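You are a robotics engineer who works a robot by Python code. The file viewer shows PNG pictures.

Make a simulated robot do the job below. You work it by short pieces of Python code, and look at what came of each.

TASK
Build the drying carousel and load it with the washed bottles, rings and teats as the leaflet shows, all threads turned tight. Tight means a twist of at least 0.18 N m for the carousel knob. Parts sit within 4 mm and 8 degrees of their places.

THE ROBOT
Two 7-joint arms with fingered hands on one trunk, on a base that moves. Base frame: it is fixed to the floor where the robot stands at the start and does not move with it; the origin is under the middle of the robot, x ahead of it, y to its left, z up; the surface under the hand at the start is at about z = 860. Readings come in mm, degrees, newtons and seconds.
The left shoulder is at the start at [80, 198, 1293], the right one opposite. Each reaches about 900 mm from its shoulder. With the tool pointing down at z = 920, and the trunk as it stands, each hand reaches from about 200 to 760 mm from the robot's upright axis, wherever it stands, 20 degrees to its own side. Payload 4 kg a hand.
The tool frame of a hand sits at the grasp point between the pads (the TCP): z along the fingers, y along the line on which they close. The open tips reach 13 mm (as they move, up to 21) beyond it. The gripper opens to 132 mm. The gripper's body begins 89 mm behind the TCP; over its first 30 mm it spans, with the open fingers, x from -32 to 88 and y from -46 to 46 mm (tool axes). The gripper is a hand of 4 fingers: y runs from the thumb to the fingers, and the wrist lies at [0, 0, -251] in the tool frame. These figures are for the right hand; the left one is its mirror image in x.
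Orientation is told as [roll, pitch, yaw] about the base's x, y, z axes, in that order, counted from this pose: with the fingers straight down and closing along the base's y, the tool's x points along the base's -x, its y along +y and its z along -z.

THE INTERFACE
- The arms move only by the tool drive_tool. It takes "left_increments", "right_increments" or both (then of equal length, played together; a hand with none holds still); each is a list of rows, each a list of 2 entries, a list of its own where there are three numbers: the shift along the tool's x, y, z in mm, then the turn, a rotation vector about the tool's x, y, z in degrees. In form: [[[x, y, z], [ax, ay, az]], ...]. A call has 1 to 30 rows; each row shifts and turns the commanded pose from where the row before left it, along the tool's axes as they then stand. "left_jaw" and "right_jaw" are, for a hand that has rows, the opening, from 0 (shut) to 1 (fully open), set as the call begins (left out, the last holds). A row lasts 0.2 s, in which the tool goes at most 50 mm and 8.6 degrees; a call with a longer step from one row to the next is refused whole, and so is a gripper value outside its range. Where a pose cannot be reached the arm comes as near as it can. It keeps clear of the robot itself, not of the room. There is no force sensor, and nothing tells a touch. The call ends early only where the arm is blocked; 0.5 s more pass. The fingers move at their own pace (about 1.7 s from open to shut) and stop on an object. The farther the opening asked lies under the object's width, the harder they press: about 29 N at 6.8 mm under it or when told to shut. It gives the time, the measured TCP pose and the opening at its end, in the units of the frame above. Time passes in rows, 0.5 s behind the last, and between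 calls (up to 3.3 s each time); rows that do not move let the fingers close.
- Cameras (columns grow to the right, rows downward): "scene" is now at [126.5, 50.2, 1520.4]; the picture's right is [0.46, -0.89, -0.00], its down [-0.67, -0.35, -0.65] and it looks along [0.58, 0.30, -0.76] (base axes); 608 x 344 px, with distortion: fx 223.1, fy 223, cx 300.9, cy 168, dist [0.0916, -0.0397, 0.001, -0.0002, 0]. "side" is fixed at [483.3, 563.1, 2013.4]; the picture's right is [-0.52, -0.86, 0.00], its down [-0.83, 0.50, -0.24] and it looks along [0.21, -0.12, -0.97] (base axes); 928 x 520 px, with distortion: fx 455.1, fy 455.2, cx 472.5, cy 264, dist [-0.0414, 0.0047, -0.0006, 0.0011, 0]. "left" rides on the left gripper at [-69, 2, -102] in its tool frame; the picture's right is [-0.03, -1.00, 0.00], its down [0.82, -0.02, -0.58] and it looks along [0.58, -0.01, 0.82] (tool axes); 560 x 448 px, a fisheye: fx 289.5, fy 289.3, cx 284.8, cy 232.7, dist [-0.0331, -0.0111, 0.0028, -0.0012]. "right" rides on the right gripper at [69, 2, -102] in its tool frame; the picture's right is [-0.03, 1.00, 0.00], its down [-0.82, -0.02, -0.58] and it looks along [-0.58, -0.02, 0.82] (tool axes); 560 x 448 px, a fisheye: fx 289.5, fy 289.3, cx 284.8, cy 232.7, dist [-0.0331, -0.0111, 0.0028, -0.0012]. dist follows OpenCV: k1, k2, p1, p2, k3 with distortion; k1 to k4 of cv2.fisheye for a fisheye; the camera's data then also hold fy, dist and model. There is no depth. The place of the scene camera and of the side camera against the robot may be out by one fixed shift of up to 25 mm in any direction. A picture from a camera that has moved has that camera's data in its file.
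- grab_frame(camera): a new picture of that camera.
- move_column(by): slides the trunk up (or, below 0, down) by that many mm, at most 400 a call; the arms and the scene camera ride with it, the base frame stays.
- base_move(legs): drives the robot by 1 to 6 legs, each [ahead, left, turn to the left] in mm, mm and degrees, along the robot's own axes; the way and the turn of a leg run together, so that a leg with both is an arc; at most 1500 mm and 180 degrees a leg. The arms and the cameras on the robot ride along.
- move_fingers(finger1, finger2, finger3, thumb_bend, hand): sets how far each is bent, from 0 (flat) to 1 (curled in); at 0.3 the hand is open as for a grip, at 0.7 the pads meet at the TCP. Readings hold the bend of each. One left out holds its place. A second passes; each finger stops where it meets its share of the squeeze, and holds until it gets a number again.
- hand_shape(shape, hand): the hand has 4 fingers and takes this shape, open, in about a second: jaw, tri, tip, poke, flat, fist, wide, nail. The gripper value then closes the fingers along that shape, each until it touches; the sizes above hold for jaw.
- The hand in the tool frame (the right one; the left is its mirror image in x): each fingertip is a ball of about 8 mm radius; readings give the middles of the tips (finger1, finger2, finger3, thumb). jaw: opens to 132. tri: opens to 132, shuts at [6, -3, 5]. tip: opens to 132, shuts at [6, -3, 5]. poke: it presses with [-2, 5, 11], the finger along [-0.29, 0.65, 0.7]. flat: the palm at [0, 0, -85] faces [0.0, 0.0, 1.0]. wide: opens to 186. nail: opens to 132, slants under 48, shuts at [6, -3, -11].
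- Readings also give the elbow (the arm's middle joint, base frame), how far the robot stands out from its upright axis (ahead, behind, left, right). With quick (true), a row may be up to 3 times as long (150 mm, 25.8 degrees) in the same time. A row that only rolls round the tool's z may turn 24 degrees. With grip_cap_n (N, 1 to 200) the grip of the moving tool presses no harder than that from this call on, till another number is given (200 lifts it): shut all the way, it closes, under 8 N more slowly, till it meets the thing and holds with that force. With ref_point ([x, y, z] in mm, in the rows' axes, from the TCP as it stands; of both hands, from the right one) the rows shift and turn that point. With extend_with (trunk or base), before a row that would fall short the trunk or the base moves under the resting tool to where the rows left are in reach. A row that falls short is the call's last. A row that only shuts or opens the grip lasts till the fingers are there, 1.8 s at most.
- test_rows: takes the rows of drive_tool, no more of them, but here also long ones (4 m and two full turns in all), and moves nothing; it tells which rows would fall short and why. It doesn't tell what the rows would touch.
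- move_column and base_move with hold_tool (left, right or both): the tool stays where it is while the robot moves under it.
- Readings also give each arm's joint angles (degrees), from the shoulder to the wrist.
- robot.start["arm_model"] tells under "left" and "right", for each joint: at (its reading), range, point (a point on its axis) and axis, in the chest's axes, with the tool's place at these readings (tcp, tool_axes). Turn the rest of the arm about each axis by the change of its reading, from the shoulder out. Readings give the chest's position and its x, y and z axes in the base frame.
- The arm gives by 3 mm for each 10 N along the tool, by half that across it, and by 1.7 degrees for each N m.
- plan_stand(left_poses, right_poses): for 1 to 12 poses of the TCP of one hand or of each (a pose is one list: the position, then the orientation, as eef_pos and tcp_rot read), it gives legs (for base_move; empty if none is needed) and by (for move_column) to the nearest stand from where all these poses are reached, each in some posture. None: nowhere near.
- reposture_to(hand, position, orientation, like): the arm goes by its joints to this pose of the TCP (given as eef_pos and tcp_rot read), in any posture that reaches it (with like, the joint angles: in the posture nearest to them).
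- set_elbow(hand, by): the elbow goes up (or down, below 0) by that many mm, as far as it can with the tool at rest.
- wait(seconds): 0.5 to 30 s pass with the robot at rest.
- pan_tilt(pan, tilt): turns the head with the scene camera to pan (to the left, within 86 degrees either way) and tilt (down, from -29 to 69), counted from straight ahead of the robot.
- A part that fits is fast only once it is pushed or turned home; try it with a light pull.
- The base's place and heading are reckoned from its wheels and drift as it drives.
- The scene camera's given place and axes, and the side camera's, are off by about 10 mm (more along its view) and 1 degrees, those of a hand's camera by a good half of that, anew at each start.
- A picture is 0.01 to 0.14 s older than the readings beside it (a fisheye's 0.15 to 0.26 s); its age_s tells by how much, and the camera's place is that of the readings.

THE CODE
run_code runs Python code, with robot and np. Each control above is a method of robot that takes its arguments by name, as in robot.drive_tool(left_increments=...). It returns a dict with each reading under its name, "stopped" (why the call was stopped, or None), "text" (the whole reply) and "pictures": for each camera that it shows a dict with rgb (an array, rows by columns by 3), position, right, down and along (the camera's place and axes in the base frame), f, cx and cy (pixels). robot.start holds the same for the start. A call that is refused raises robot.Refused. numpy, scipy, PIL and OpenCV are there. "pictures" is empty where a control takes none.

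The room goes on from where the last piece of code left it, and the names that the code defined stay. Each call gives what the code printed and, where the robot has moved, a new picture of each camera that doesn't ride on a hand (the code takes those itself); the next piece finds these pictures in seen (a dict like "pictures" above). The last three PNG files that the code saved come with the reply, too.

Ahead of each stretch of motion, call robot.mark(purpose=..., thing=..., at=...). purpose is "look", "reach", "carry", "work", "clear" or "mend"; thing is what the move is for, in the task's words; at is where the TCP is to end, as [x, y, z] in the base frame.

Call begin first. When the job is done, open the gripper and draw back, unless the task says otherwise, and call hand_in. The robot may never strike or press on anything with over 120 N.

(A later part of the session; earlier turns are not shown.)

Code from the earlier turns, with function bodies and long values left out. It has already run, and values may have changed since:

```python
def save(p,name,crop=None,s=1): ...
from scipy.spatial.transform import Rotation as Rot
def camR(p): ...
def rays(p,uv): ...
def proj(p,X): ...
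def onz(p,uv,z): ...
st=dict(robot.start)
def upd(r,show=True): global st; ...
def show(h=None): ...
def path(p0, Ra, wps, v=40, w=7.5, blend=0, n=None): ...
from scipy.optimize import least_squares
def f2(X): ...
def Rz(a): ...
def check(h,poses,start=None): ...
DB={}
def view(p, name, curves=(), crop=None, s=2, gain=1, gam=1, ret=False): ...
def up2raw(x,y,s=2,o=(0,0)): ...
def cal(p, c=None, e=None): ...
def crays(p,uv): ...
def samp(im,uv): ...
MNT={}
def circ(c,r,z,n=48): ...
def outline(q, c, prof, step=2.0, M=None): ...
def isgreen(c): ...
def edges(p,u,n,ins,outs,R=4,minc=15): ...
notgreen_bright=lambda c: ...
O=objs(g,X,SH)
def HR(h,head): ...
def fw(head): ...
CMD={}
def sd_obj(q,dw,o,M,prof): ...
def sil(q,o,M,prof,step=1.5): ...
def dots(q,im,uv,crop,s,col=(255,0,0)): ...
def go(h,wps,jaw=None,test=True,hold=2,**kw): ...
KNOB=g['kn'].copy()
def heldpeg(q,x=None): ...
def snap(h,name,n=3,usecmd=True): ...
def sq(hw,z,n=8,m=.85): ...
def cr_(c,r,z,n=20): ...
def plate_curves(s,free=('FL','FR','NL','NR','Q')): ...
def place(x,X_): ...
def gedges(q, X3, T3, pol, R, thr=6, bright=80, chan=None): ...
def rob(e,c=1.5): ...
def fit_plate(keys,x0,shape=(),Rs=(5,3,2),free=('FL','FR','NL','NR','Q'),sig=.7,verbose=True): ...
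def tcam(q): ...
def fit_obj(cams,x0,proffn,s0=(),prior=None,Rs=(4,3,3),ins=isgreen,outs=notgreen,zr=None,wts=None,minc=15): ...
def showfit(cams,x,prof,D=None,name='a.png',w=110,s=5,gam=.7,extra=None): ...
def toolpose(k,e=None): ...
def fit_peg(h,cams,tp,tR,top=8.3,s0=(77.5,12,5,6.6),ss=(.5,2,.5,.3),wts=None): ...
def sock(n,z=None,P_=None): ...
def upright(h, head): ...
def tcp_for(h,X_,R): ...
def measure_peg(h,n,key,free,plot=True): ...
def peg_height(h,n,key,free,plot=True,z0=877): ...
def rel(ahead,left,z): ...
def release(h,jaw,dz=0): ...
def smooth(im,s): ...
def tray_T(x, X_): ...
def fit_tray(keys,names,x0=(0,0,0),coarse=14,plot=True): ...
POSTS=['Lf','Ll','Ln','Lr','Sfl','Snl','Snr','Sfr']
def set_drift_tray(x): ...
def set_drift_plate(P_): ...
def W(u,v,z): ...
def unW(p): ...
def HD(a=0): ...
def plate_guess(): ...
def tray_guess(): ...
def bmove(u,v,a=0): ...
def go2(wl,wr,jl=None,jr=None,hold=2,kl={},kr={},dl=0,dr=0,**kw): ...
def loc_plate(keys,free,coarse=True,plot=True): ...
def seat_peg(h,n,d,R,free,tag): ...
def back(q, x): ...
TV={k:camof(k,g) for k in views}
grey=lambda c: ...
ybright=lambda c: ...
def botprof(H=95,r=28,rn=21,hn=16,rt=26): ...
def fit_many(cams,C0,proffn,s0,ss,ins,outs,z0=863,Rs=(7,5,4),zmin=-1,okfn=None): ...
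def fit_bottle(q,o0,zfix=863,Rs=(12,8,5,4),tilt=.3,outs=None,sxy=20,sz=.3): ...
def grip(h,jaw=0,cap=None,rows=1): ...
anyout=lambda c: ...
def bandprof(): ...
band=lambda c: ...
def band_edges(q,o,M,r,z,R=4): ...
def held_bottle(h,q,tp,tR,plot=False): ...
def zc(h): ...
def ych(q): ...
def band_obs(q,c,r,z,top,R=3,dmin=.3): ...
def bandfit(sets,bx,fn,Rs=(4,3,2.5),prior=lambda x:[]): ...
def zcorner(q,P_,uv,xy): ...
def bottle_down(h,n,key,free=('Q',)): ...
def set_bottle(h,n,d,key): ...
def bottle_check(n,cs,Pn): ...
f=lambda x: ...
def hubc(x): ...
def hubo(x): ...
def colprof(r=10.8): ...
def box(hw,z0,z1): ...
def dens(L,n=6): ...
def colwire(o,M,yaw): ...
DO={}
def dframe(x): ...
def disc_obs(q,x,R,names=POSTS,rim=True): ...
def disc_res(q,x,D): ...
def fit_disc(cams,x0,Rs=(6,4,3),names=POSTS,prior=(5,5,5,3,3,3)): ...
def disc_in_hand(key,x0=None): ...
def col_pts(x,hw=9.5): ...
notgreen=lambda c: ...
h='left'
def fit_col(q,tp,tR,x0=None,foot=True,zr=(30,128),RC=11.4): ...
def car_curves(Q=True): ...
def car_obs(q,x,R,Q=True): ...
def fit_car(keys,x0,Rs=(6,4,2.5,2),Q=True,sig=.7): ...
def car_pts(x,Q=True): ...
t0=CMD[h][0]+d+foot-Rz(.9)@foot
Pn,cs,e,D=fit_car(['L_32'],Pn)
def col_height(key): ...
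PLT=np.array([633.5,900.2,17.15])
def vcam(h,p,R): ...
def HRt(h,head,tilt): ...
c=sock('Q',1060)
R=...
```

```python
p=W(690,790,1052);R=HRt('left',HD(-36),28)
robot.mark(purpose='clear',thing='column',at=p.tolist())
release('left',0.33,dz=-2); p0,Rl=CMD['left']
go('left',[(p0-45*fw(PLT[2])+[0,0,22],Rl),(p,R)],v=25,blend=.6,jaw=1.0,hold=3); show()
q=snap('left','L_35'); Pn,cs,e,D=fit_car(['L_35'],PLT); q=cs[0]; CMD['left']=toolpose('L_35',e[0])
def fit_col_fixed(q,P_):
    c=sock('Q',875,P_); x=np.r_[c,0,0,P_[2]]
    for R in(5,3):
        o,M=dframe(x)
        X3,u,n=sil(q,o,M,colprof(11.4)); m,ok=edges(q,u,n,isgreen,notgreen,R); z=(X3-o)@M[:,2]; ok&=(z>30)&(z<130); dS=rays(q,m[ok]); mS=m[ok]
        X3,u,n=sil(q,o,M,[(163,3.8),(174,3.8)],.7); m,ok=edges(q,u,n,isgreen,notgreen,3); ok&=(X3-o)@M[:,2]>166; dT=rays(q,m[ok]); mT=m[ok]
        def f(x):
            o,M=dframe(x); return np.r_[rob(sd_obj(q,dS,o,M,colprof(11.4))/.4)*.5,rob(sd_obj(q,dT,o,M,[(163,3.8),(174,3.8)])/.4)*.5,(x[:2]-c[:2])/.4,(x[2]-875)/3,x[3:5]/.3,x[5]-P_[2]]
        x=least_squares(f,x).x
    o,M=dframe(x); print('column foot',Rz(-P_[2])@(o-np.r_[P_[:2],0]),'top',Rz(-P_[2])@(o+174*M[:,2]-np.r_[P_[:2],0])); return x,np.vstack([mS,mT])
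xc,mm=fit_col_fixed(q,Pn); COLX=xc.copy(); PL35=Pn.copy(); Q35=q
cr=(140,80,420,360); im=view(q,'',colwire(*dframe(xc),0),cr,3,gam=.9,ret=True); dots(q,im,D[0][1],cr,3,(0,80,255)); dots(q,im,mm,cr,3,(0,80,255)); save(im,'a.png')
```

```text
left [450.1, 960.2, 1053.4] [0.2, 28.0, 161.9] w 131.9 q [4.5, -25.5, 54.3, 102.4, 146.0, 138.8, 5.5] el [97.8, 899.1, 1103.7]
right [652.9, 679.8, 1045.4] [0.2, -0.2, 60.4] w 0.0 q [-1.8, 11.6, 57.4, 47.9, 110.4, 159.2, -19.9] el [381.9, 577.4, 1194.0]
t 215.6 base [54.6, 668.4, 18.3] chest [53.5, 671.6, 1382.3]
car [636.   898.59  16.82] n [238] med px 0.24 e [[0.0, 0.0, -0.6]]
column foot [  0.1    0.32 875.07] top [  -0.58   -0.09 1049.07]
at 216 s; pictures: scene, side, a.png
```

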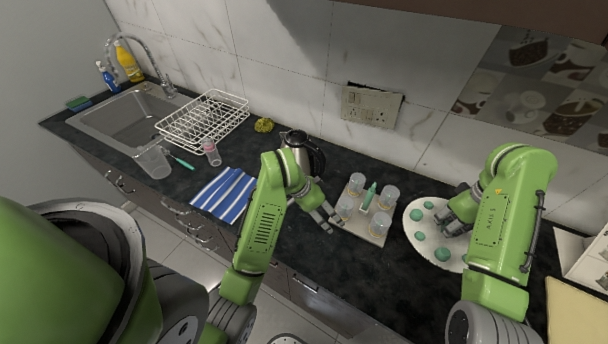

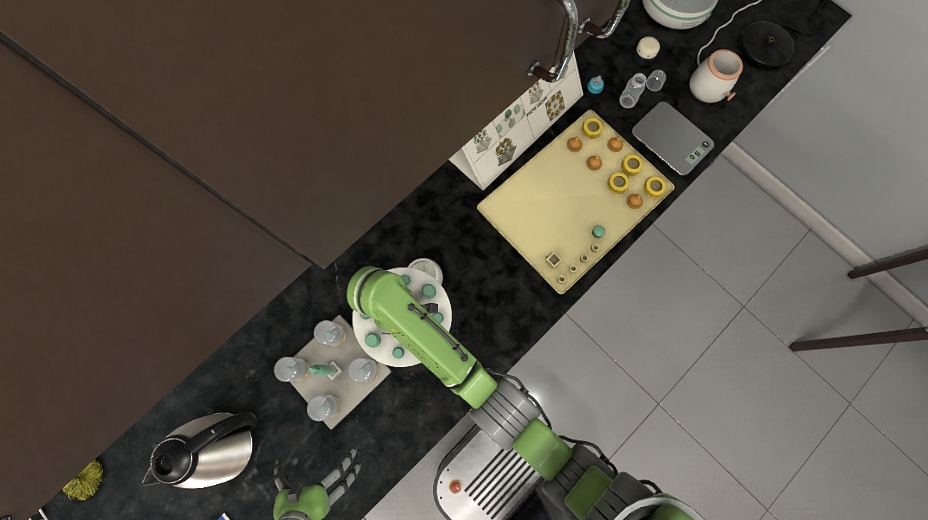

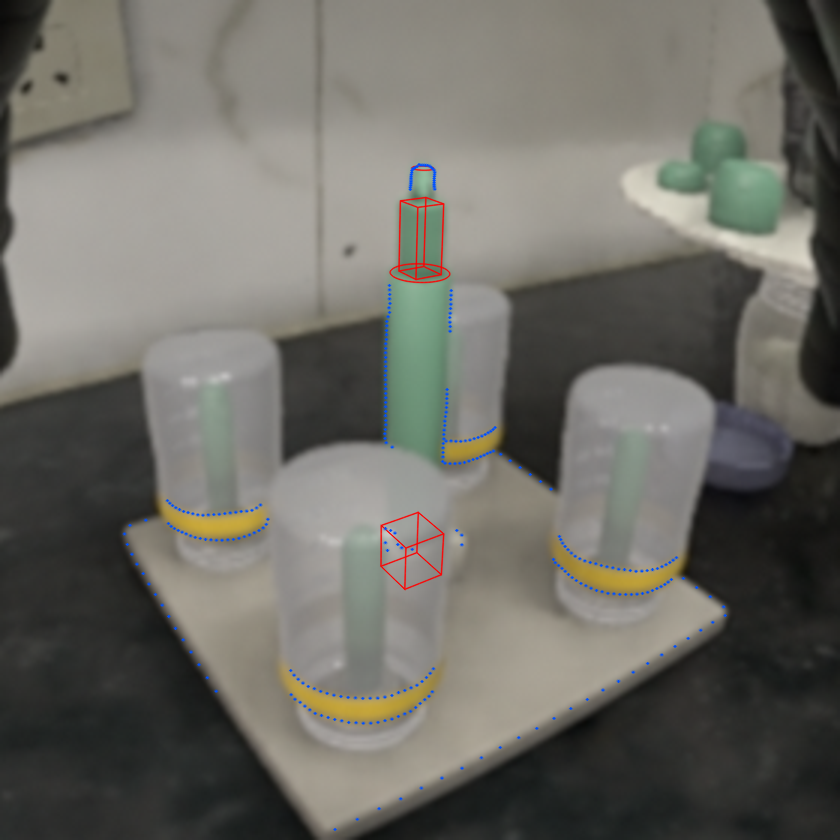

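```python
h='right'; q=snap(h,'R_36'); HDISC=disc_in_hand('R_36'); CMD[h]=toolpose('R_36')
yaw=17.05; R=Rz(yaw)@HDISC[1].T; tgt=np.r_[(PLT[:2]+PL35[:2])/2,1058]; t=tgt-R@HDISC[0]
p0=CMD[h][0]; robot.mark(purpose='carry',thing='carousel disc',at=(t-[0,0,48]).tolist())
go(h,[(p0+(t-p0)*[.25,.25,0]+[0,0,t[2]-p0[2]+6],R),(t+[0,0,3],R),(t,R)],v=22,blend=.5,hold=3); show(h); print(t,st['right_fingertips'])
def disc_vs_col(keyL,keyR,plot=True):
    q=snap('left',keyL); P_,cs,e,D=fit_car([keyL],PL35,Rs=(3,2)); ql=cs[0]
    snap('right',keyR,usecmd=False); HD_=disc_in_hand(keyR); tp,tR=toolpose(keyR); o=tp+tR@HD_[0]; M=tR@HD_[1]
    a=M[:,2]; x0=np.r_[o,np.degrees([-a[1],a[0]]),np.degrees(np.arctan2(M[1,0],M[0,0]))]
    x=fit_disc([ql],x0,Rs=(6,4,3),prior=(4,4,1.5,.3,.3,.4))
    top=place(P_,(Rz(-PL35[2])@(dframe(COLX)[0]+174*dframe(COLX)[1][:,2]-np.r_[PL35[:2],0]))[None])[0]
    print('kin',x0,'\ncam',x,'\nstud minus disc',top-x[:3],'(kin',top-x0[:3],') yaw',P_[2]-x[5])
    if plot:
        cr=(150,70,410,260); im=view(ql,'',(),cr,4,gam=.9,ret=True); o,M=dframe(x)
        for n in POSTS: c,pf=DO[n]; dots(ql,im,outline(ql,(0,0),pf,3,M=lambda X:X@M.T+o+M@np.r_[c,0])[1],cr,4)
        dots(ql,im,proj(ql,circ((0,0),109.5,4,90)@M.T+o),cr,4,(255,0,255))
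        for d in disc_obs(ql,x,3): dots(ql,im,d[3],cr,4,(0,80,255))
        save(im,'a.png')
    return top-x[:3],x,P_
d,xd,P_=disc_vs_col('L_37','R_37')
```

```text
disc n [393] med 0.22
in tool [ 0.34  1.58 21.57] tilt [-1.1 -1.1] yaw 46.12432579913472
right [636.7, 900.1, 1081.1] [1.6, -0.4, 63.1] w 0.0 q [-21.9, 48.5, 22.1, 41.8, 122.0, 147.5, 8.1] el [415.5, 699.8, 1254.0]
t 219.9 base [54.6, 668.4, 18.3] chest [53.8, 673.3, 1383.2]
[ 636.8   898.49 1079.52] [[19.0, 8.7, 5.0], [-17.9, 7.5, 3.9], [-18.0, -5.2, 4.5], [19.5, -4.5, 4.1]]
car [635.07 898.62  16.91] n [230] med px 0.28 e [[0.0, 0.0, -0.4]]
disc n [399] med 0.21
in tool [ 0.42  1.58 21.64] tilt [-0.39  0.13] yaw 46.492822835468544
disc n [163] med 0.18
kin [ 635.15  899.27 1059.21   -0.39    0.13   16.65] 
cam [ 635.91  898.31 1058.8    -0.04    0.13   16.61] 
stud minus disc [-1.37  0.05 -9.74] (kin [ -0.61  -0.91 -10.14] ) yaw 0.302425061359628
at 220 s; pictures: scene, side, a.png
```

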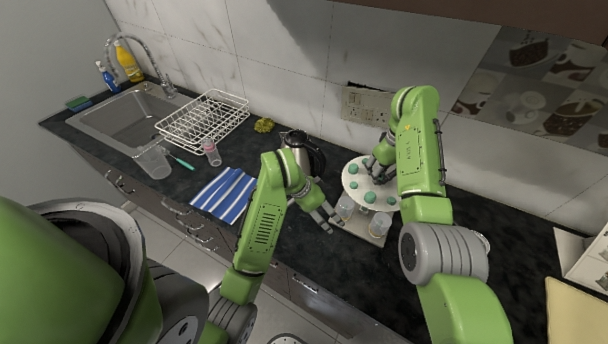

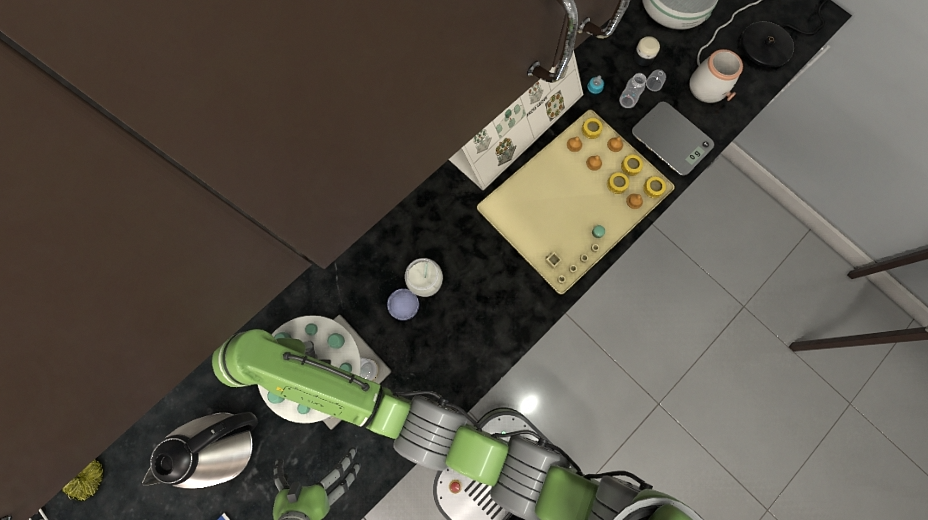

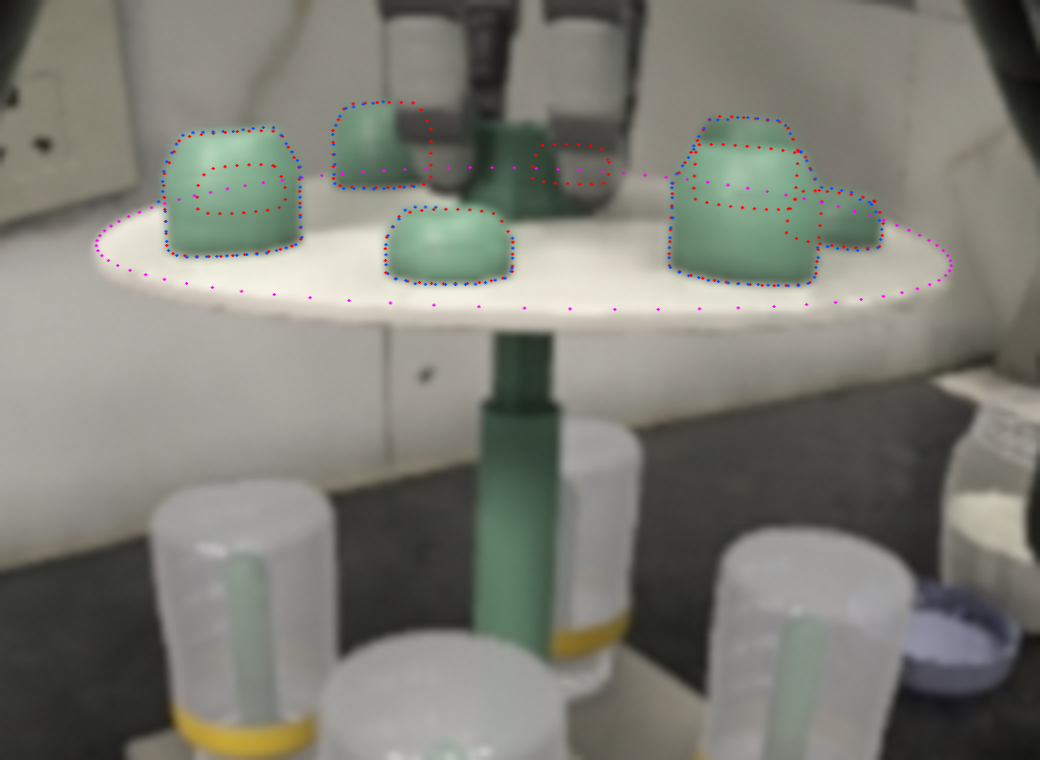

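```python
R=Rz(.3)@R; t0=CMD[h][0]+[-1.15,-.1,d[2]]     # underside level with the stud's top
go(h,[(t0+[0,0,3],R),(t0+[0,0,-18.5],R)],v=3.5); print(CMD[h][0],zc(h),st[h+'_fingertips'])
d,xd,P_=disc_vs_col('L_38','R_38',plot=False)
save(np.hstack([view(cal(DB['R_38']),'',(),(200,160,360,300),4,gam=.6,ret=True),view(cal(DB['L_38']),'',(),(160,100,400,240),4,gam=.9,ret=True)]),'a.png')
```

```text
[ 635.65  898.39 1051.28] [ 635.49  899.05 1051.31] [[19.0, 8.7, 5.0], [-17.9, 7.5, 3.9], [-18.0, -5.2, 4.5], [19.5, -4.5, 4.1]]
car [635.15 898.61  16.87] n [229] med px 0.32 e [[0.0, 0.0, -0.3]]
disc n [395] med 0.19
in tool [ 0.45  1.62 21.58] tilt [-0.45  0.12] yaw 46.496508488554355
disc n [182] med 0.15
kin [ 633.35  899.72 1029.78   -0.45    0.12   17.06] 
cam [ 634.03  898.37 1029.5    -0.      0.21   17.12] 
stud minus disc [ 0.59 -0.02 19.56] (kin [ 1.27 -1.36 19.29] ) yaw -0.2501612580938257
at 223 s; pictures: scene, side, a.png
```

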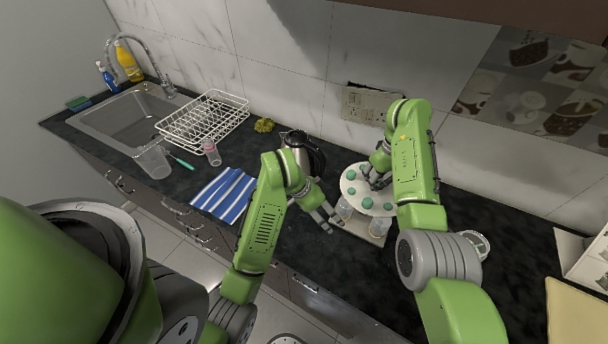

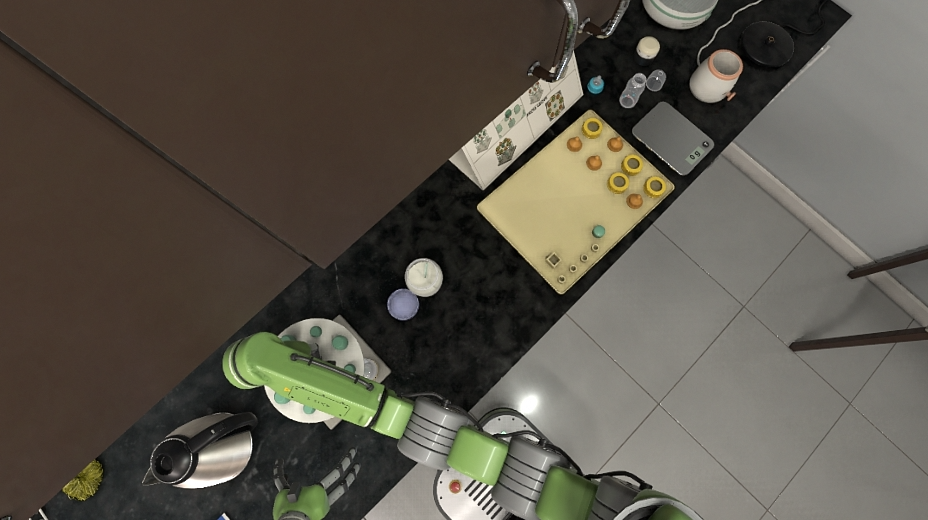

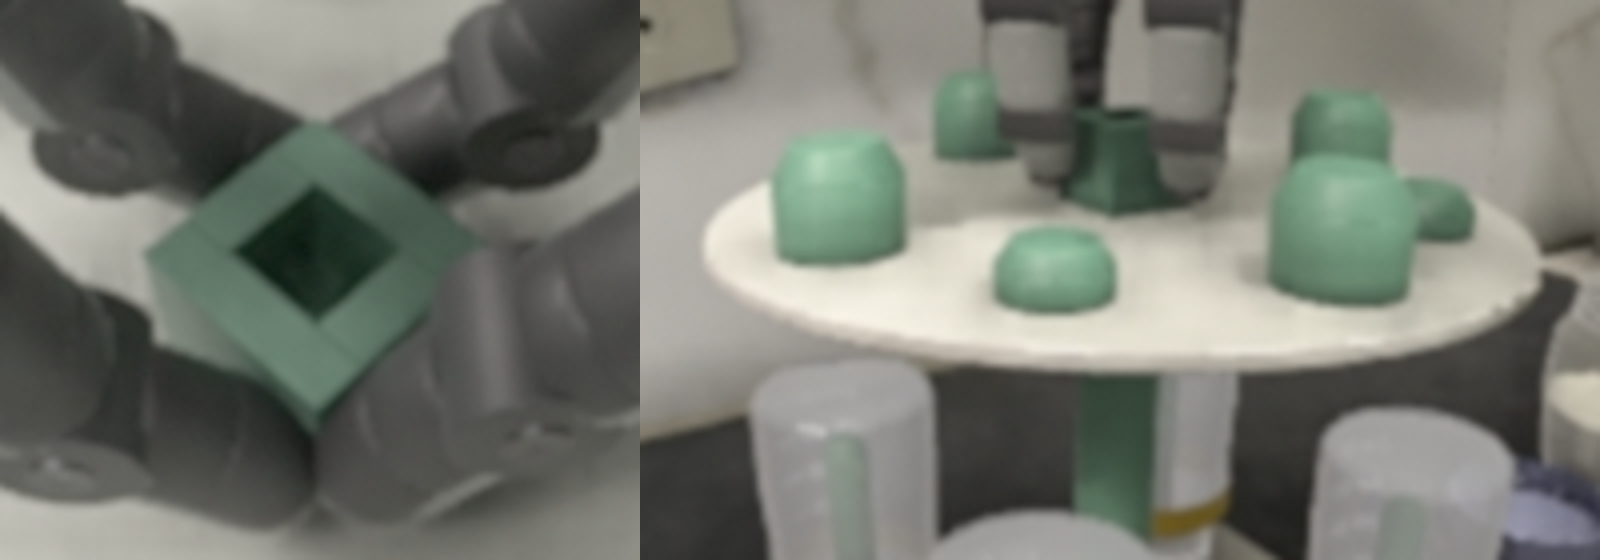

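```python
go(h,[(t0+[.2,0,-43],R)],v=4); print(CMD[h][0],zc(h),st[h+'_fingertips'])
d,xd,P_=disc_vs_col('L_39','R_39',plot=False)
save(np.hstack([view(cal(DB['R_39']),'',(),(200,160,360,300),4,gam=.6,ret=True),view(cal(DB['L_39']),'',(),(160,110,400,250),4,gam=.9,ret=True)]),'a.png')
```

```text
[ 635.85  898.39 1026.78] [ 635.08  899.1  1031.48] [[19.0, 8.7, 5.0], [-17.9, 7.5, 3.9], [-18.3, -5.0, 3.7], [19.5, -4.5, 4.1]]
car [635.3  898.87  16.89] n [236] med px 0.3 e [[0.0, 0.0, -0.3]]
disc n [414] med 0.23
in tool [ 0.49  1.63 21.41] tilt [-0.37 -0.04] yaw 46.517089708841766
disc n [190] med 0.15
kin [ 632.97  899.83 1010.11   -0.37   -0.04   17.03] 
cam [ 634.4   898.92 1010.51    0.03   -0.02   17.03] 
stud minus disc [ 0.36 -0.3  38.56] (kin [ 1.79 -1.21 38.95] ) yaw -0.13343943905749356
at 225 s; pictures: scene, side, a.png
```

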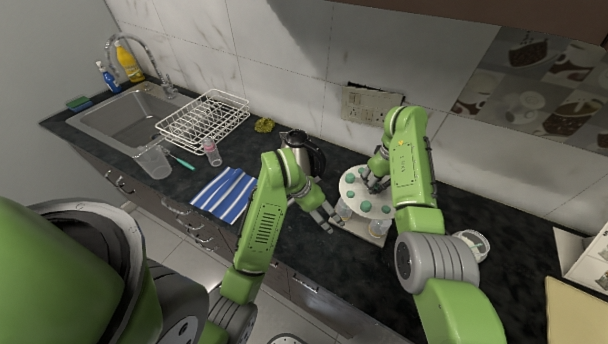

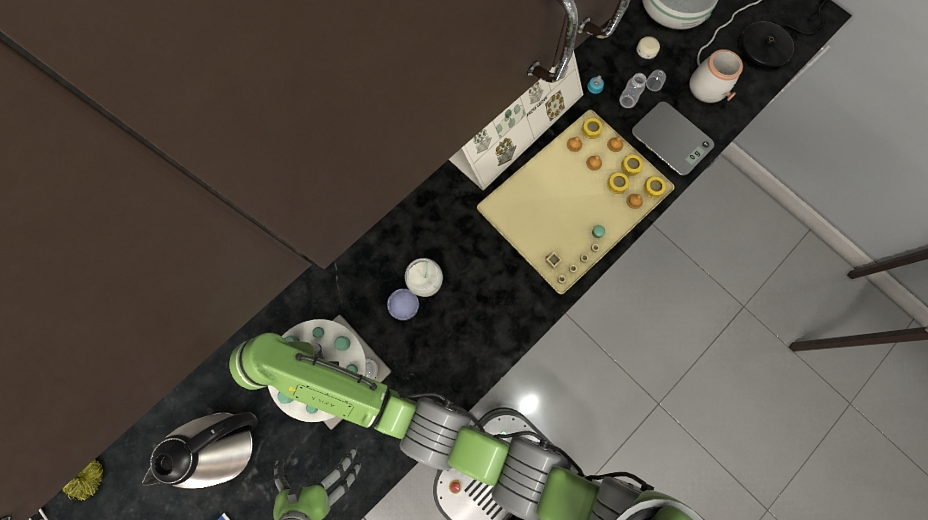

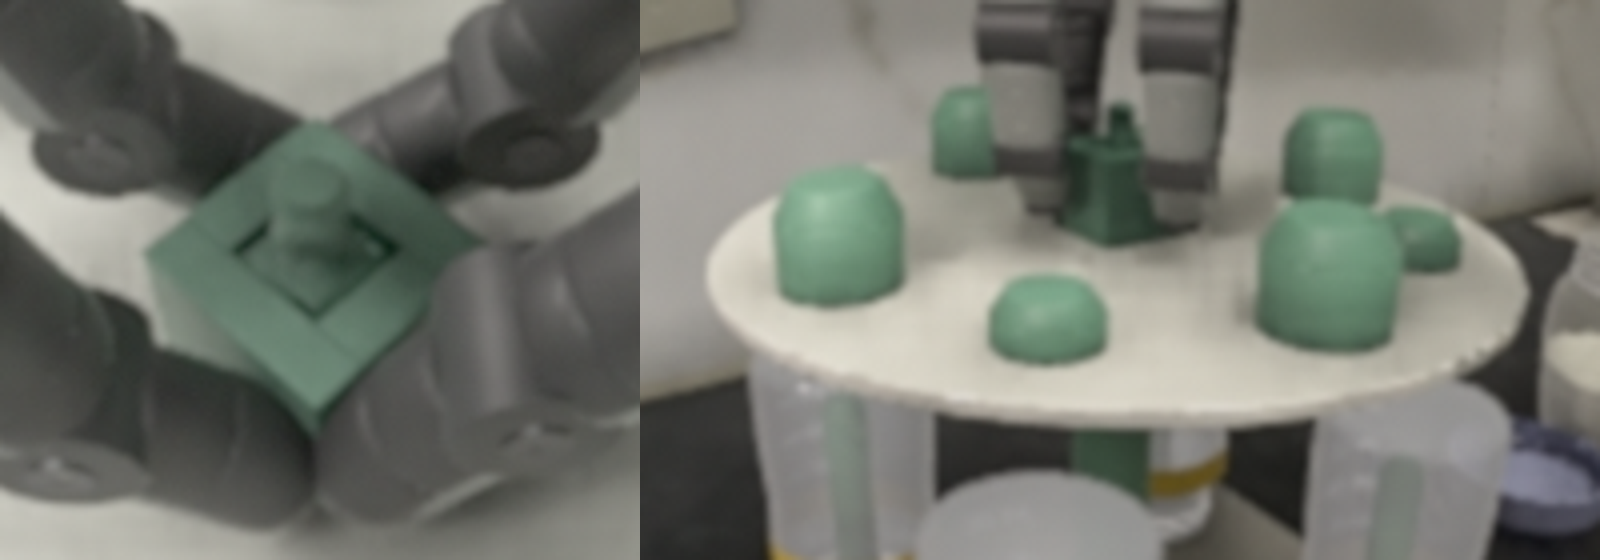

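```python
qa=TV['R_a']
g0={'t1':(718,700),'t2':(693,437),'t3':(678,340),'t4':(822,438),'r1':(715,566),'r2':(848,697),'r3':(832,545),'r4':(777,338)}
G0={n:onz(qa,up2raw(*p),875)[0] for n,p in g0.items()}
orange=lambda c:((c[...,0]-c[...,1])>0.22*c[...,0])&(c[...,0]>50)
ringy=lambda c:((c[...,0]-c[...,2])>0.55*c[...,0])&((c[...,0]-c[...,1])<0.22*c[...,0])&(c[...,0]>50)
trayy=lambda c:((c[...,0]-c[...,2])>0.2*c[...,0])&((c[...,0]-c[...,2])<0.5*c[...,0])&((c[...,0]-c[...,1])<0.15*c[...,0])&(c[...,0]>60)
def teatprof(rf=19,hf=3,r1=16,h2=12,r2=14,h3=22,r3=7,H=40,rn=4.5): return [(0,rf),(hf,rf),(hf+.01,r1),(h2,r2),(h3,r3),(h3+6,rn-.7),(H-5,rn),(H-1.5,rn-.8),(H,rn-2.5)]
def ringprof(r=25,H=18): return [(0,r),(H-1.5,r),(H,r-1.5)]
cams=[TV[k] for k in('R_0','R_a','R_c','R_r','R_t','R_1b','R_14','L_4','R_23','L_23')]
TE,TS,D=fit_many(cams,[G0[n][:2] for n in('t1','t2','t3','t4')],teatprof,np.array([19,3,16,12,14,22,7,40,4.5]),np.array([2,1,2,2,2,3,2,4,1]),orange,trayy,Rs=(7,5,4,3)); print(TE,TS)
RI,RS,D=fit_many(cams,[G0[n][:2] for n in('r1','r2','r3','r4')],ringprof,np.array([25,18.]),np.array([3,4]),ringy,trayy,Rs=(7,5,4,3)); print(RI,RS)
print(f2(np.c_[TE,np.zeros(4)]),f2(np.c_[RI,np.zeros(4)]))
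ims=[]
for k,cr in(('L_4',(320,70,480,320)),('R_a',(310,135,470,385))):
    q=TV[k]; im=view(q,'',(),cr,3.6,ret=True,gam=.8)
    for b in TE: dots(q,im,sil(q,np.r_[b,863],np.eye(3),teatprof(*TS),3)[1],cr,3.6,(0,0,255))
    for b in RI: dots(q,im,sil(q,np.r_[b,863],np.eye(3),ringprof(*RS),3)[1],cr,3.6)
    ims.append(im)
save(np.hstack(ims),'a.png')
```

```text
n [298, 381, 278, 249] med 0.18
[[ 642.99  -58.2 ]
 [ 794.53  -29.99]
 [ 870.27  -15.8 ]
 [ 809.64 -114.48]] [21.98  2.39 16.07 12.73 16.15 23.52  7.66 39.18  5.52]
n [323, 411, 300, 290] med 0.38
[[ 707.72  -46.81]
 [ 645.62 -124.91]
 [ 730.73 -111.84]
 [ 881.64  -83.81]] [26.71 21.86]
[[ 611.63 -206.69    0.  ]
 [ 765.58 -214.64    0.  ]
 [ 842.54 -218.53    0.  ]
 [ 760.54 -300.33    0.  ]] [[ 677.24 -210.73    0.  ]
 [ 598.62 -272.18    0.  ]
 [ 684.43 -279.34    0.  ]
 [ 837.72 -287.31    0.  ]]
at 225 s; pictures: a.png
```

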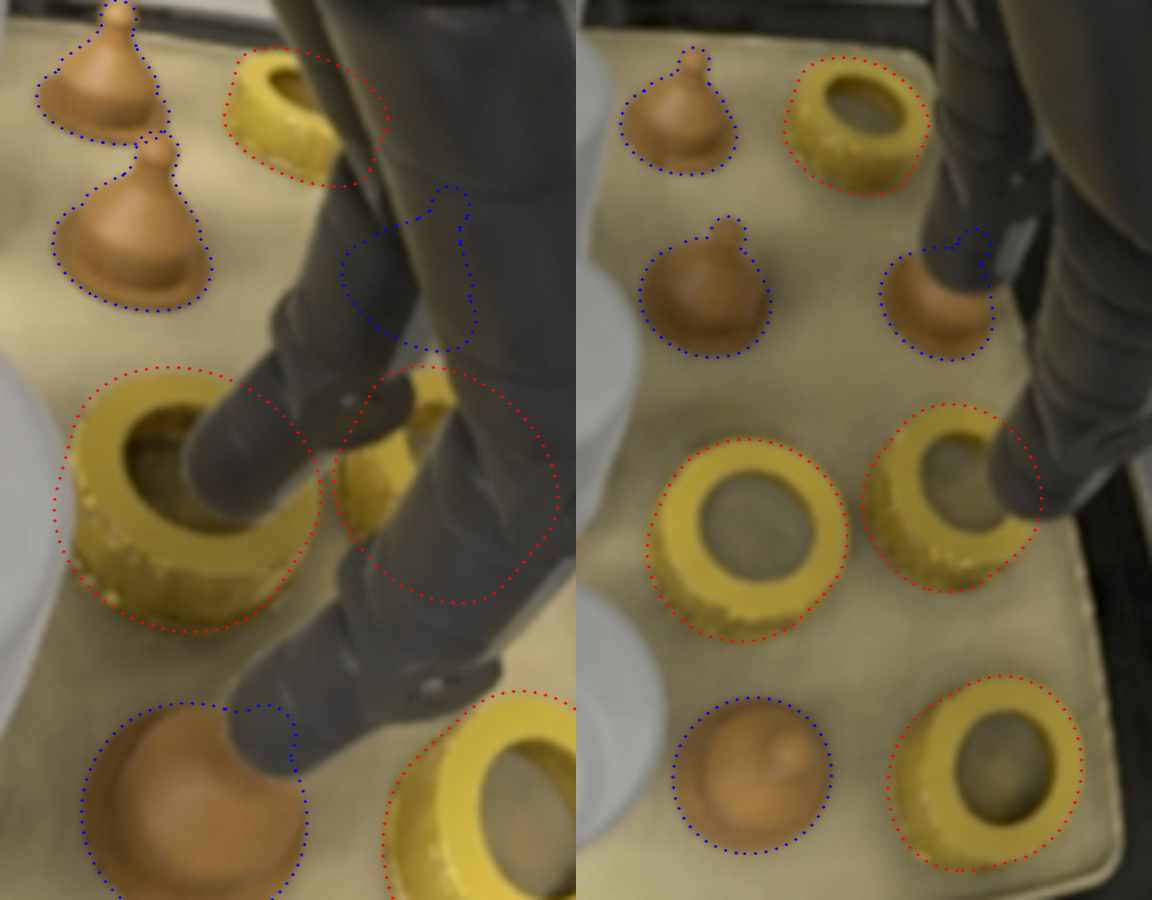

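```python
ITEMS={'kn':(KNOB[:2].copy(),[(z-863,r) for z,r in O['kn'][1]],isgreen,notgreen_bright)}
for i in range(4):
    ITEMS['t%d'%(i+1)]=(TE[i],teatprof(*TS),orange,trayy); ITEMS['r%d'%(i+1)]=(RI[i],ringprof(*RS),ringy,trayy)
def item_pos(x,n): return tray_T(x,np.r_[ITEMS[n][0],863])
def fit_tray2(keys,names,x0,coarse=18,plot=True):
    cams=[cal(DB[k]) for k in keys]; x0=np.array(x0,float)
    if coarse:
        pts=[];G=[]
        for q in cams:
            L=[]
            for n in names:
                X3,u,nn=sil(q,item_pos(x0,n),np.eye(3),ITEMS[n][1],5); L.append((X3-item_pos(x0,n)+np.r_[ITEMS[n][0],863],nn))
            pts.append((np.vstack([a for a,b in L]),np.vstack([b for a,b in L]))); c=q['rgb']; G.append(smooth((orange(c)|ringy(c)|(isgreen(c)&(c.max(-1)>50))).astype(float),1.2))
        best=None
        for da in np.arange(-1.6,1.7,.8):
            for dx in np.arange(-coarse,coarse+1,2.5):
                for dy in np.arange(-coarse,coarse+1,2.5):
                    x=x0+[dx,dy,da]; sc=0
                    for q,(X3,nn),g_ in zip(cams,pts,G):
                        u=proj(q,tray_T(x,X3)); ok=(u[:,0]>3)&(u[:,0]<556)&(u[:,1]>3)&(u[:,1]<444); sc+=((samp(g_,u-2.5*nn)-samp(g_,u+2.5*nn))*ok).sum()
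                    if best is None or sc>best[0]: best=(sc,x)
        x0=best[1]
    x=np.r_[x0,np.zeros(6*len(keys))]; cam=lambda x,i:cal(DB[keys[i]],None,x[3+6*i:9+6*i])
    for R in(5,3):
        D=[]
        for i in range(len(keys)):
            q=cam(x,i)
            for n in names:
                o=item_pos(x,n); X3,u,nn=sil(q,o,np.eye(3),ITEMS[n][1],2.5); m,ok=edges(q,u,nn,*ITEMS[n][2:],R)
                if ok.sum()>5: D.append((i,n,crays(q,m[ok]),np.linalg.norm(o-q['position'])/289))
        def f(x):
            cs=[cam(x,i) for i in range(len(keys))]; Rs=[camR(c) for c in cs]
            return np.concatenate([rob(sd_obj(cs[i],d@Rs[i].T,item_pos(x,n),np.eye(3),ITEMS[n][1])/s/.5)*.5 for i,n,d,s in D]+[(x[3:].reshape(-1,6)/[.7,.7,.7,.12,.12,.12]).ravel(),[(x[2]-x0[2])/1.]])
        so=least_squares(f,x,max_nfev=15); x=so.x
    ne=sum(len(d[2]) for d in D); print('tray',x[:3],'n',ne,'med px',round(np.median(abs(so.fun[:ne])),2),'e',x[3:].reshape(-1,6)[:,:3].round(1).tolist())
    cs=[cam(x,i) for i in range(len(keys))]
    if plot:
        ims=[]
        for q in cs:
            im=view(q,'',(),None,1.3,gam=.8,ret=True)
            for n in names: dots(q,im,sil(q,item_pos(x,n),np.eye(3),ITEMS[n][1],4)[1],(0,0),1.3,(0,0,255))
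            ims.append(im)
        save(np.hstack(ims),'a.png')
    return x[:3],cs,x[3:].reshape(-1,6)
PLT=np.array([634.8,899.2,17.0]); set_drift_plate(PLT)
tgt=rel(465,-175,990); robot.mark(purpose='clear',thing='carousel disc',at=tgt.tolist())
release('right',0.27,dz=4); p,R=CMD['right']; Rk=HR('right',HD(-5))
go('right',[(p+[0,0,42],R),(W(745,530,1068),HR('right',HD(20))),(tgt,Rk)],v=30,blend=.6,hold=1)
q=snap('left','L_40'); P_,cs,e,D=fit_car(['L_40'],PL35,Rs=(3,2)); xd=fit_disc([cs[0]],np.r_[P_[:2],1010.3,0,0,P_[2]]); print('disc',xd-np.r_[P_[:2],0,0,0,P_[2]])
view(cs[0],'b.png',(),(150,110,410,360),2.5)
robot.mark(purpose='reach',thing='carousel knob',at=W(624,-67,880).tolist())
bmove(165,105); upd(robot.wait(seconds=.5))
qr=snap('right','R_41')
LEFT=['kn','t1','t2','t3','t4','r1','r2','r3','r4']
TR,cs,ee=fit_tray2(['R_41'],LEFT,tray_guess()); set_drift_tray(TR); CMD['right']=toolpose('R_41',ee[0])
```

```text
car [634.66 899.48  16.81] n [236] med px 0.28 e [[0.0, 0.0, -0.1]]
disc n [217] med 0.11
disc [  -0.83   -0.1  1010.42    0.28   -0.06    0.26]
base [165.51 109.87] 0.9 t 233.4
tray [12.   67.78  4.87] n 257 med px 0.26 e [[0.0, 0.0, -0.1]]
at 234 s; pictures: scene, side, b.png, a.png
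```

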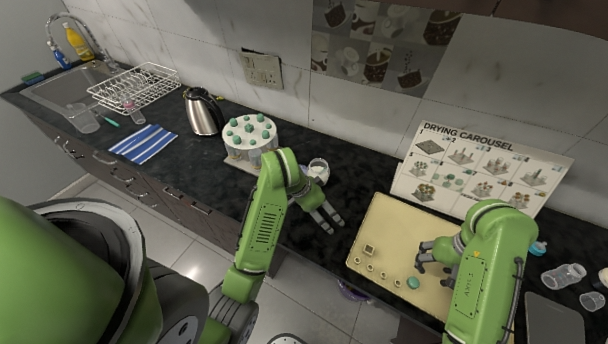

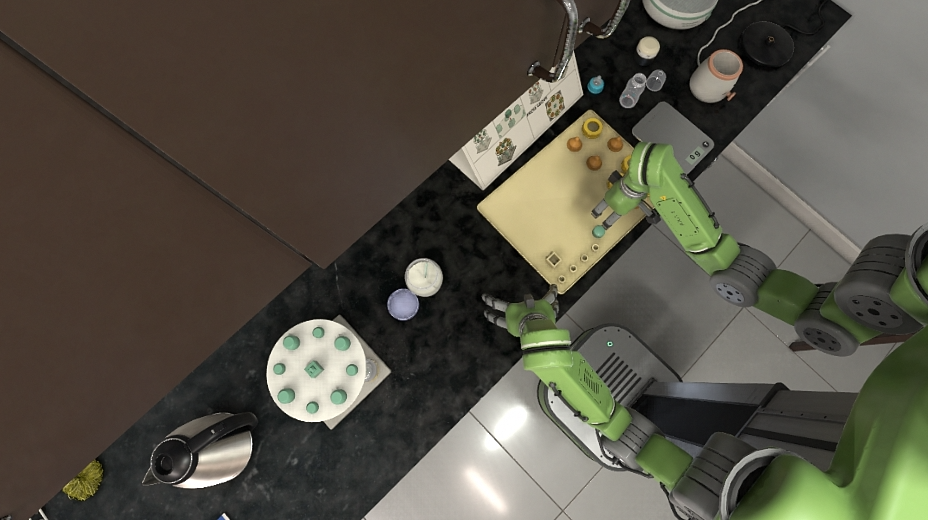

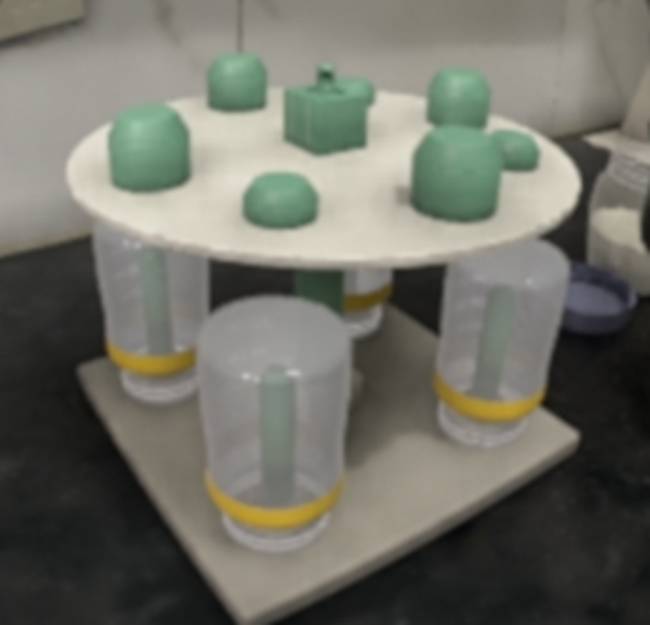

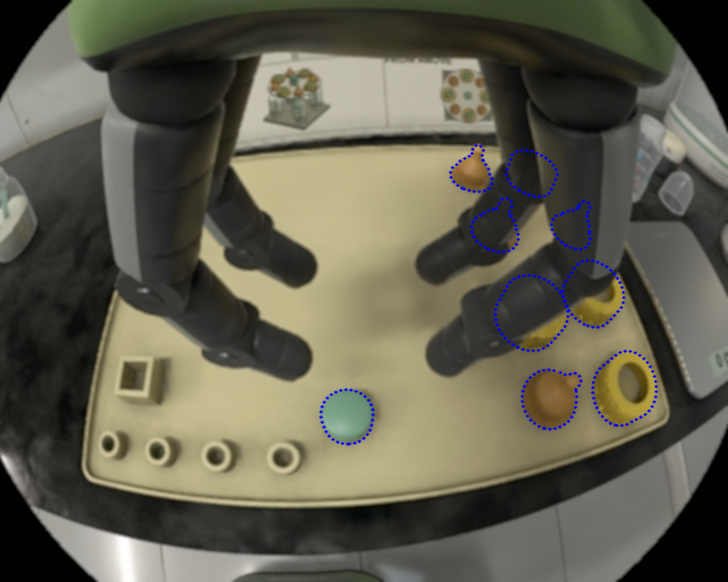

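```python
h='right'; kp=item_pos(TR,'kn'); R=HR(h,HD(120)); t=kp+[0,0,17.5]
robot.mark(purpose='reach',thing='carousel knob',at=t.tolist())
go(h,[(t+[0,0,30],R),(t,R)],v=10,w=8.2); show(h)
def fit_item(q,n,o0,tilt=.2,sz=.3,Rs=(7,4,3),outs=None,sxy=10):
    prior=lambda x:np.r_[(x[:2]-o0[:2])/sxy,(x[2]-o0[2])/sz,x[3:5]/tilt]
    return fit_obj([q],np.r_[o0,0,0],lambda:ITEMS[n][1],(),prior,Rs=Rs,ins=ITEMS[n][2],outs=outs or ITEMS[n][3])
q=snap(h,'R_42'); tp,tR=toolpose('R_42'); x,D=fit_item(q,'kn',kp); print('knob in tool',tR.T@(x[:3]-tp),len(D[0][1]))
showfit([q],x,ITEMS['kn'][1],D,w=200,s=4)
```

```text
right [643.9, 136.9, 881.4] [0.0, -0.2, 138.4] w 34.8 q [-4.4, -20.4, 58.3, 62.1, 136.8, 124.3, -69.3] el [359.9, 18.1, 1117.7]
t 238.4 base [155.6, 154.4, 18.4] chest [156.8, 152.6, 1384.5]
knob in tool [ 0.84  0.96 17.7 ] 92
at 238 s; pictures: scene, side, a.png
```

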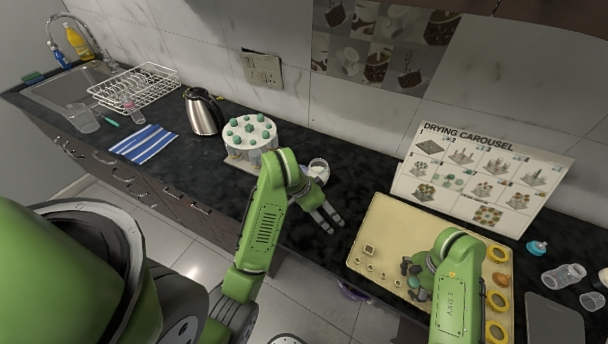

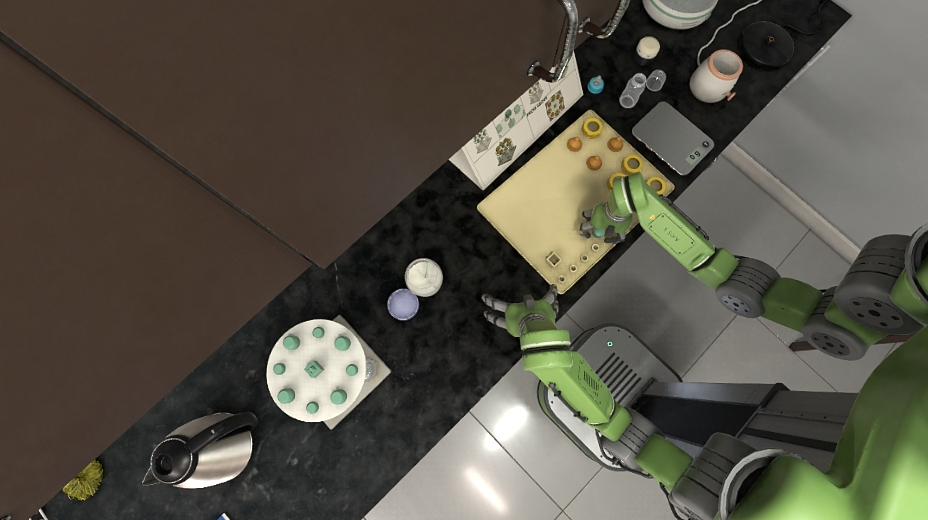

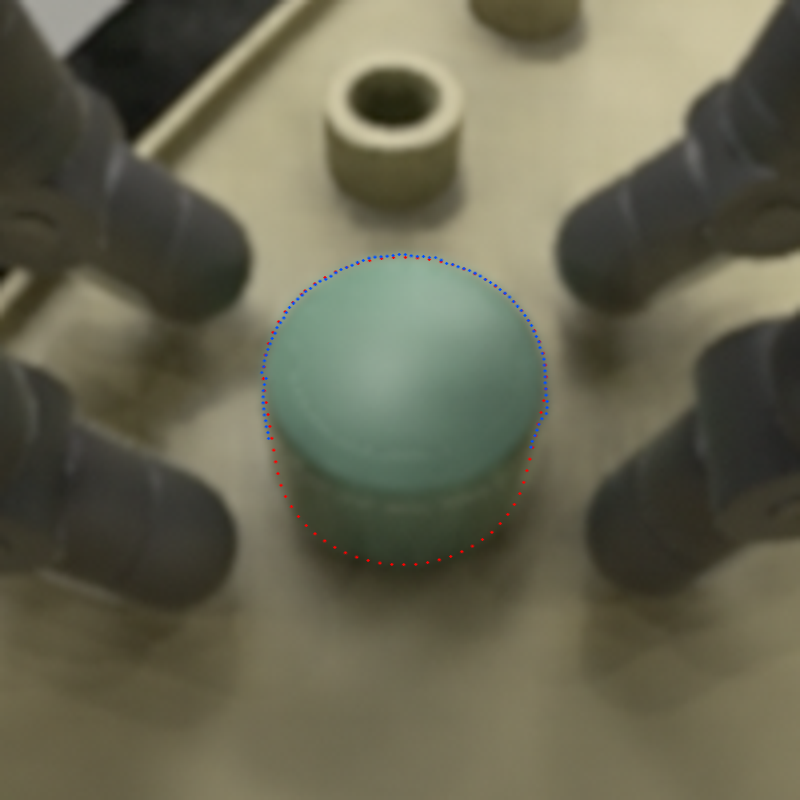

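```python
t=CMD[h][0]+(x[:3]-tp)+[0,0,16.3]
go(h,[(t,R)],hold=0); grip(h,0,15)
q0=snap(h,'R_43')
tgt=rel(520,-150,1075); robot.mark(purpose='carry',thing='carousel knob',at=W(846,676,1066).tolist())
go(h,[(t+[0,0,45],R),(tgt,HR(h,HD(180)))],v=28,w=8.2,blend=.7); show(h); print(st['right_fingertips'])
q=snap(h,'R_44'); tp,tR=toolpose('R_44')
x,D=fit_item(q,'kn',tp+tR@[0,0,16],tilt=2,sz=1.5,outs=notgreen); print('knob in tool',tR.T@(x[:3]-tp),x[3:5],len(D[0][1]))
save(np.hstack([view(q0,'',(),(200,160,360,320),3.5,gam=.7,ret=True),showfit([q],x,ITEMS['kn'][1],D,None,w=160,s=3.5)]),'b.png')
```

```text
grip 5.9 [[17.8, 5.1, 2.9], [-17.5, 11.1, 4.6], [-17.9, -12.8, 4.2], [18.9, -7.4, 2.7]]
right [696.5, 176.2, 1075.3] [-0.1, -0.1, -161.7] w 6.1 q [-6.7, -6.8, 92.1, 29.2, 116.3, 152.3, -147.2] el [430.0, 50.6, 1233.0]
t 243.3 base [155.6, 154.4, 18.4] chest [158.3, 153.3, 1378.7]
[[18.1, 3.9, 2.8], [-17.5, 11.1, 4.6], [-17.9, -12.8, 4.2], [19.2, -4.6, 1.3]]
knob in tool [-1.21 -1.43 14.36] [3.17 2.42] 80
at 243 s; pictures: scene, side, b.png
```

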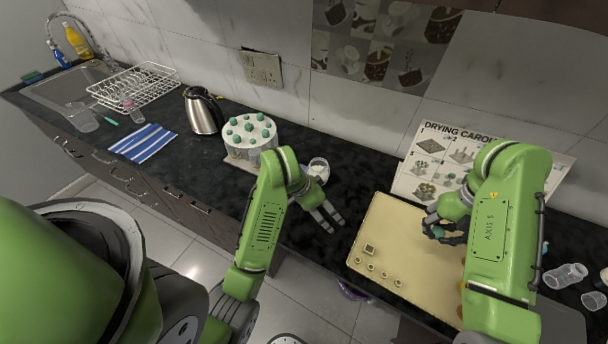

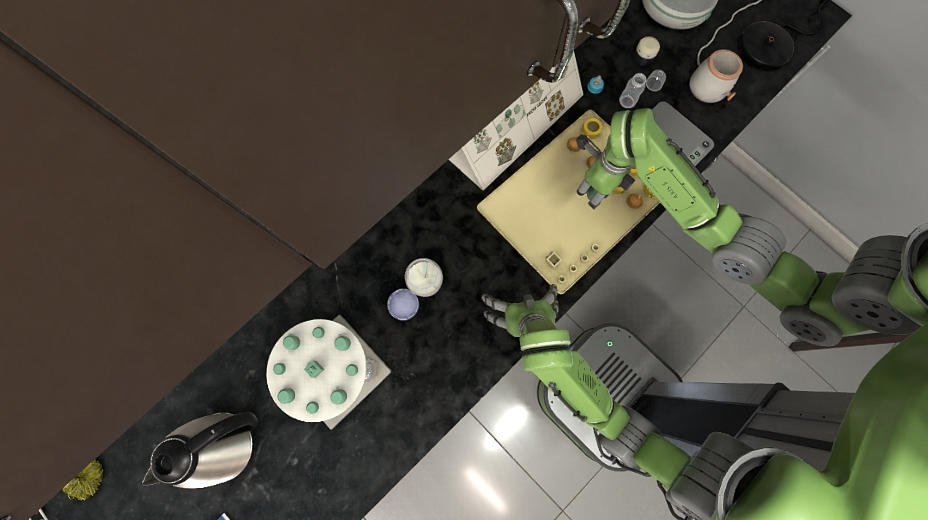

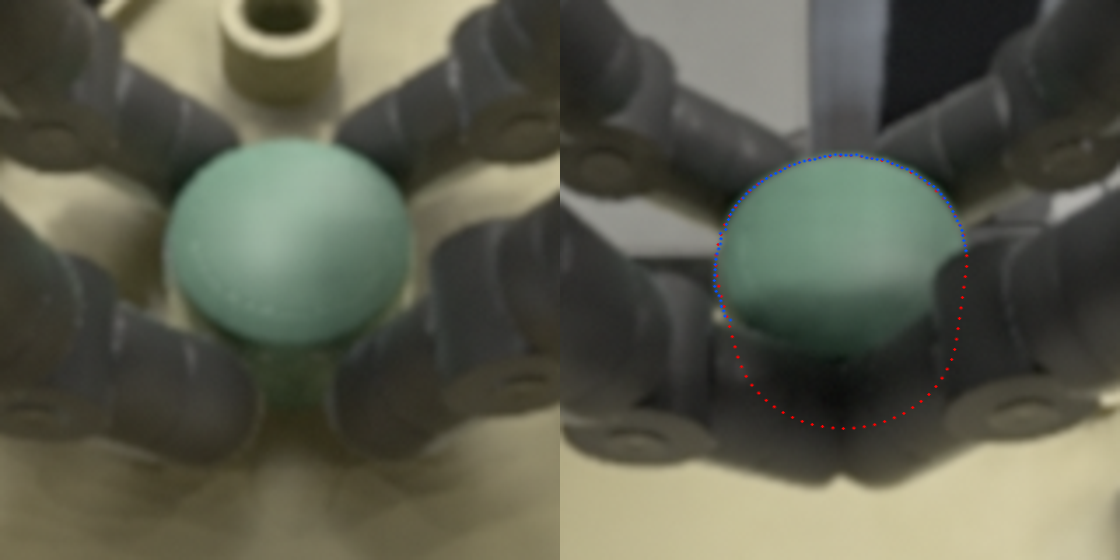

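```python
bmove(228,622); upd(robot.wait(seconds=.5))
ql=snap('left','L_45'); qr=snap('right','R_45')
def coarse_disc(q,x0,z=1010.4,rng=21,names=POSTS):
    g_=smooth((isgreen(q['rgb'])&(q['rgb'].max(-1)>50)).astype(float),1.2); L=[];o,M=dframe(np.r_[x0[:2],z,0,0,x0[2]])
    for n in names:
        c,pf=DO[n]; X3,u,nn=outline(q,(0,0),pf,4,M=lambda X:X@M.T+o+M@np.r_[c,0]); L.append(((X3-o)@M+[0,0,z],nn))
    X3=np.vstack([a for a,b in L]);nn=np.vstack([b for a,b in L]); best=None
    for da in np.arange(-2,2.1,1):
        for dx in np.arange(-rng,rng+1,2):
            for dy in np.arange(-rng,rng+1,2):
                x=x0+[dx,dy,da]; u=proj(q,place(x,X3)); sc=(samp(g_,u-2.5*nn)-samp(g_,u+2.5*nn)).sum()
                if best is None or sc>best[0]: best=(sc,x)
    return best[1]
x0=coarse_disc(ql,plate_guess()); PLT,cs,e,D=fit_car(['L_45'],x0); set_drift_plate(PLT); ql=cs[0]; CMD['left']=toolpose('L_45',e[0])
xd=fit_disc([ql],np.r_[PLT[:2],1010.4,0,0,PLT[2]]); print('disc',xd); XD=xd.copy()
CMD['right']=toolpose('R_45'); tp,tR=CMD['right']
print(unW(tp),st['right_fingertips'])
im=view(ql,'',(),(120,40,560,370),2.5,ret=True); dots(ql,im,proj(ql,car_pts(PLT,False)),(120,40),2.5); save(im,'a.png')
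```

```text
base [229.16 620.55] 0.3 t 247.1
car [624.14 905.25  17.95] n [243] med px 0.34 e [[0.0, 0.0, -0.5]]
disc n [228] med 0.16
disc [ 623.04  905.09 1010.84    0.21   -0.08   18.07]
[ 751.36  487.06 1074.72] [[18.1, 3.9, 2.8], [-17.5, 11.1, 4.6], [-17.9, -12.8, 4.2], [19.2, -4.6, 1.3]]
at 248 s; pictures: scene, side, a.png
```

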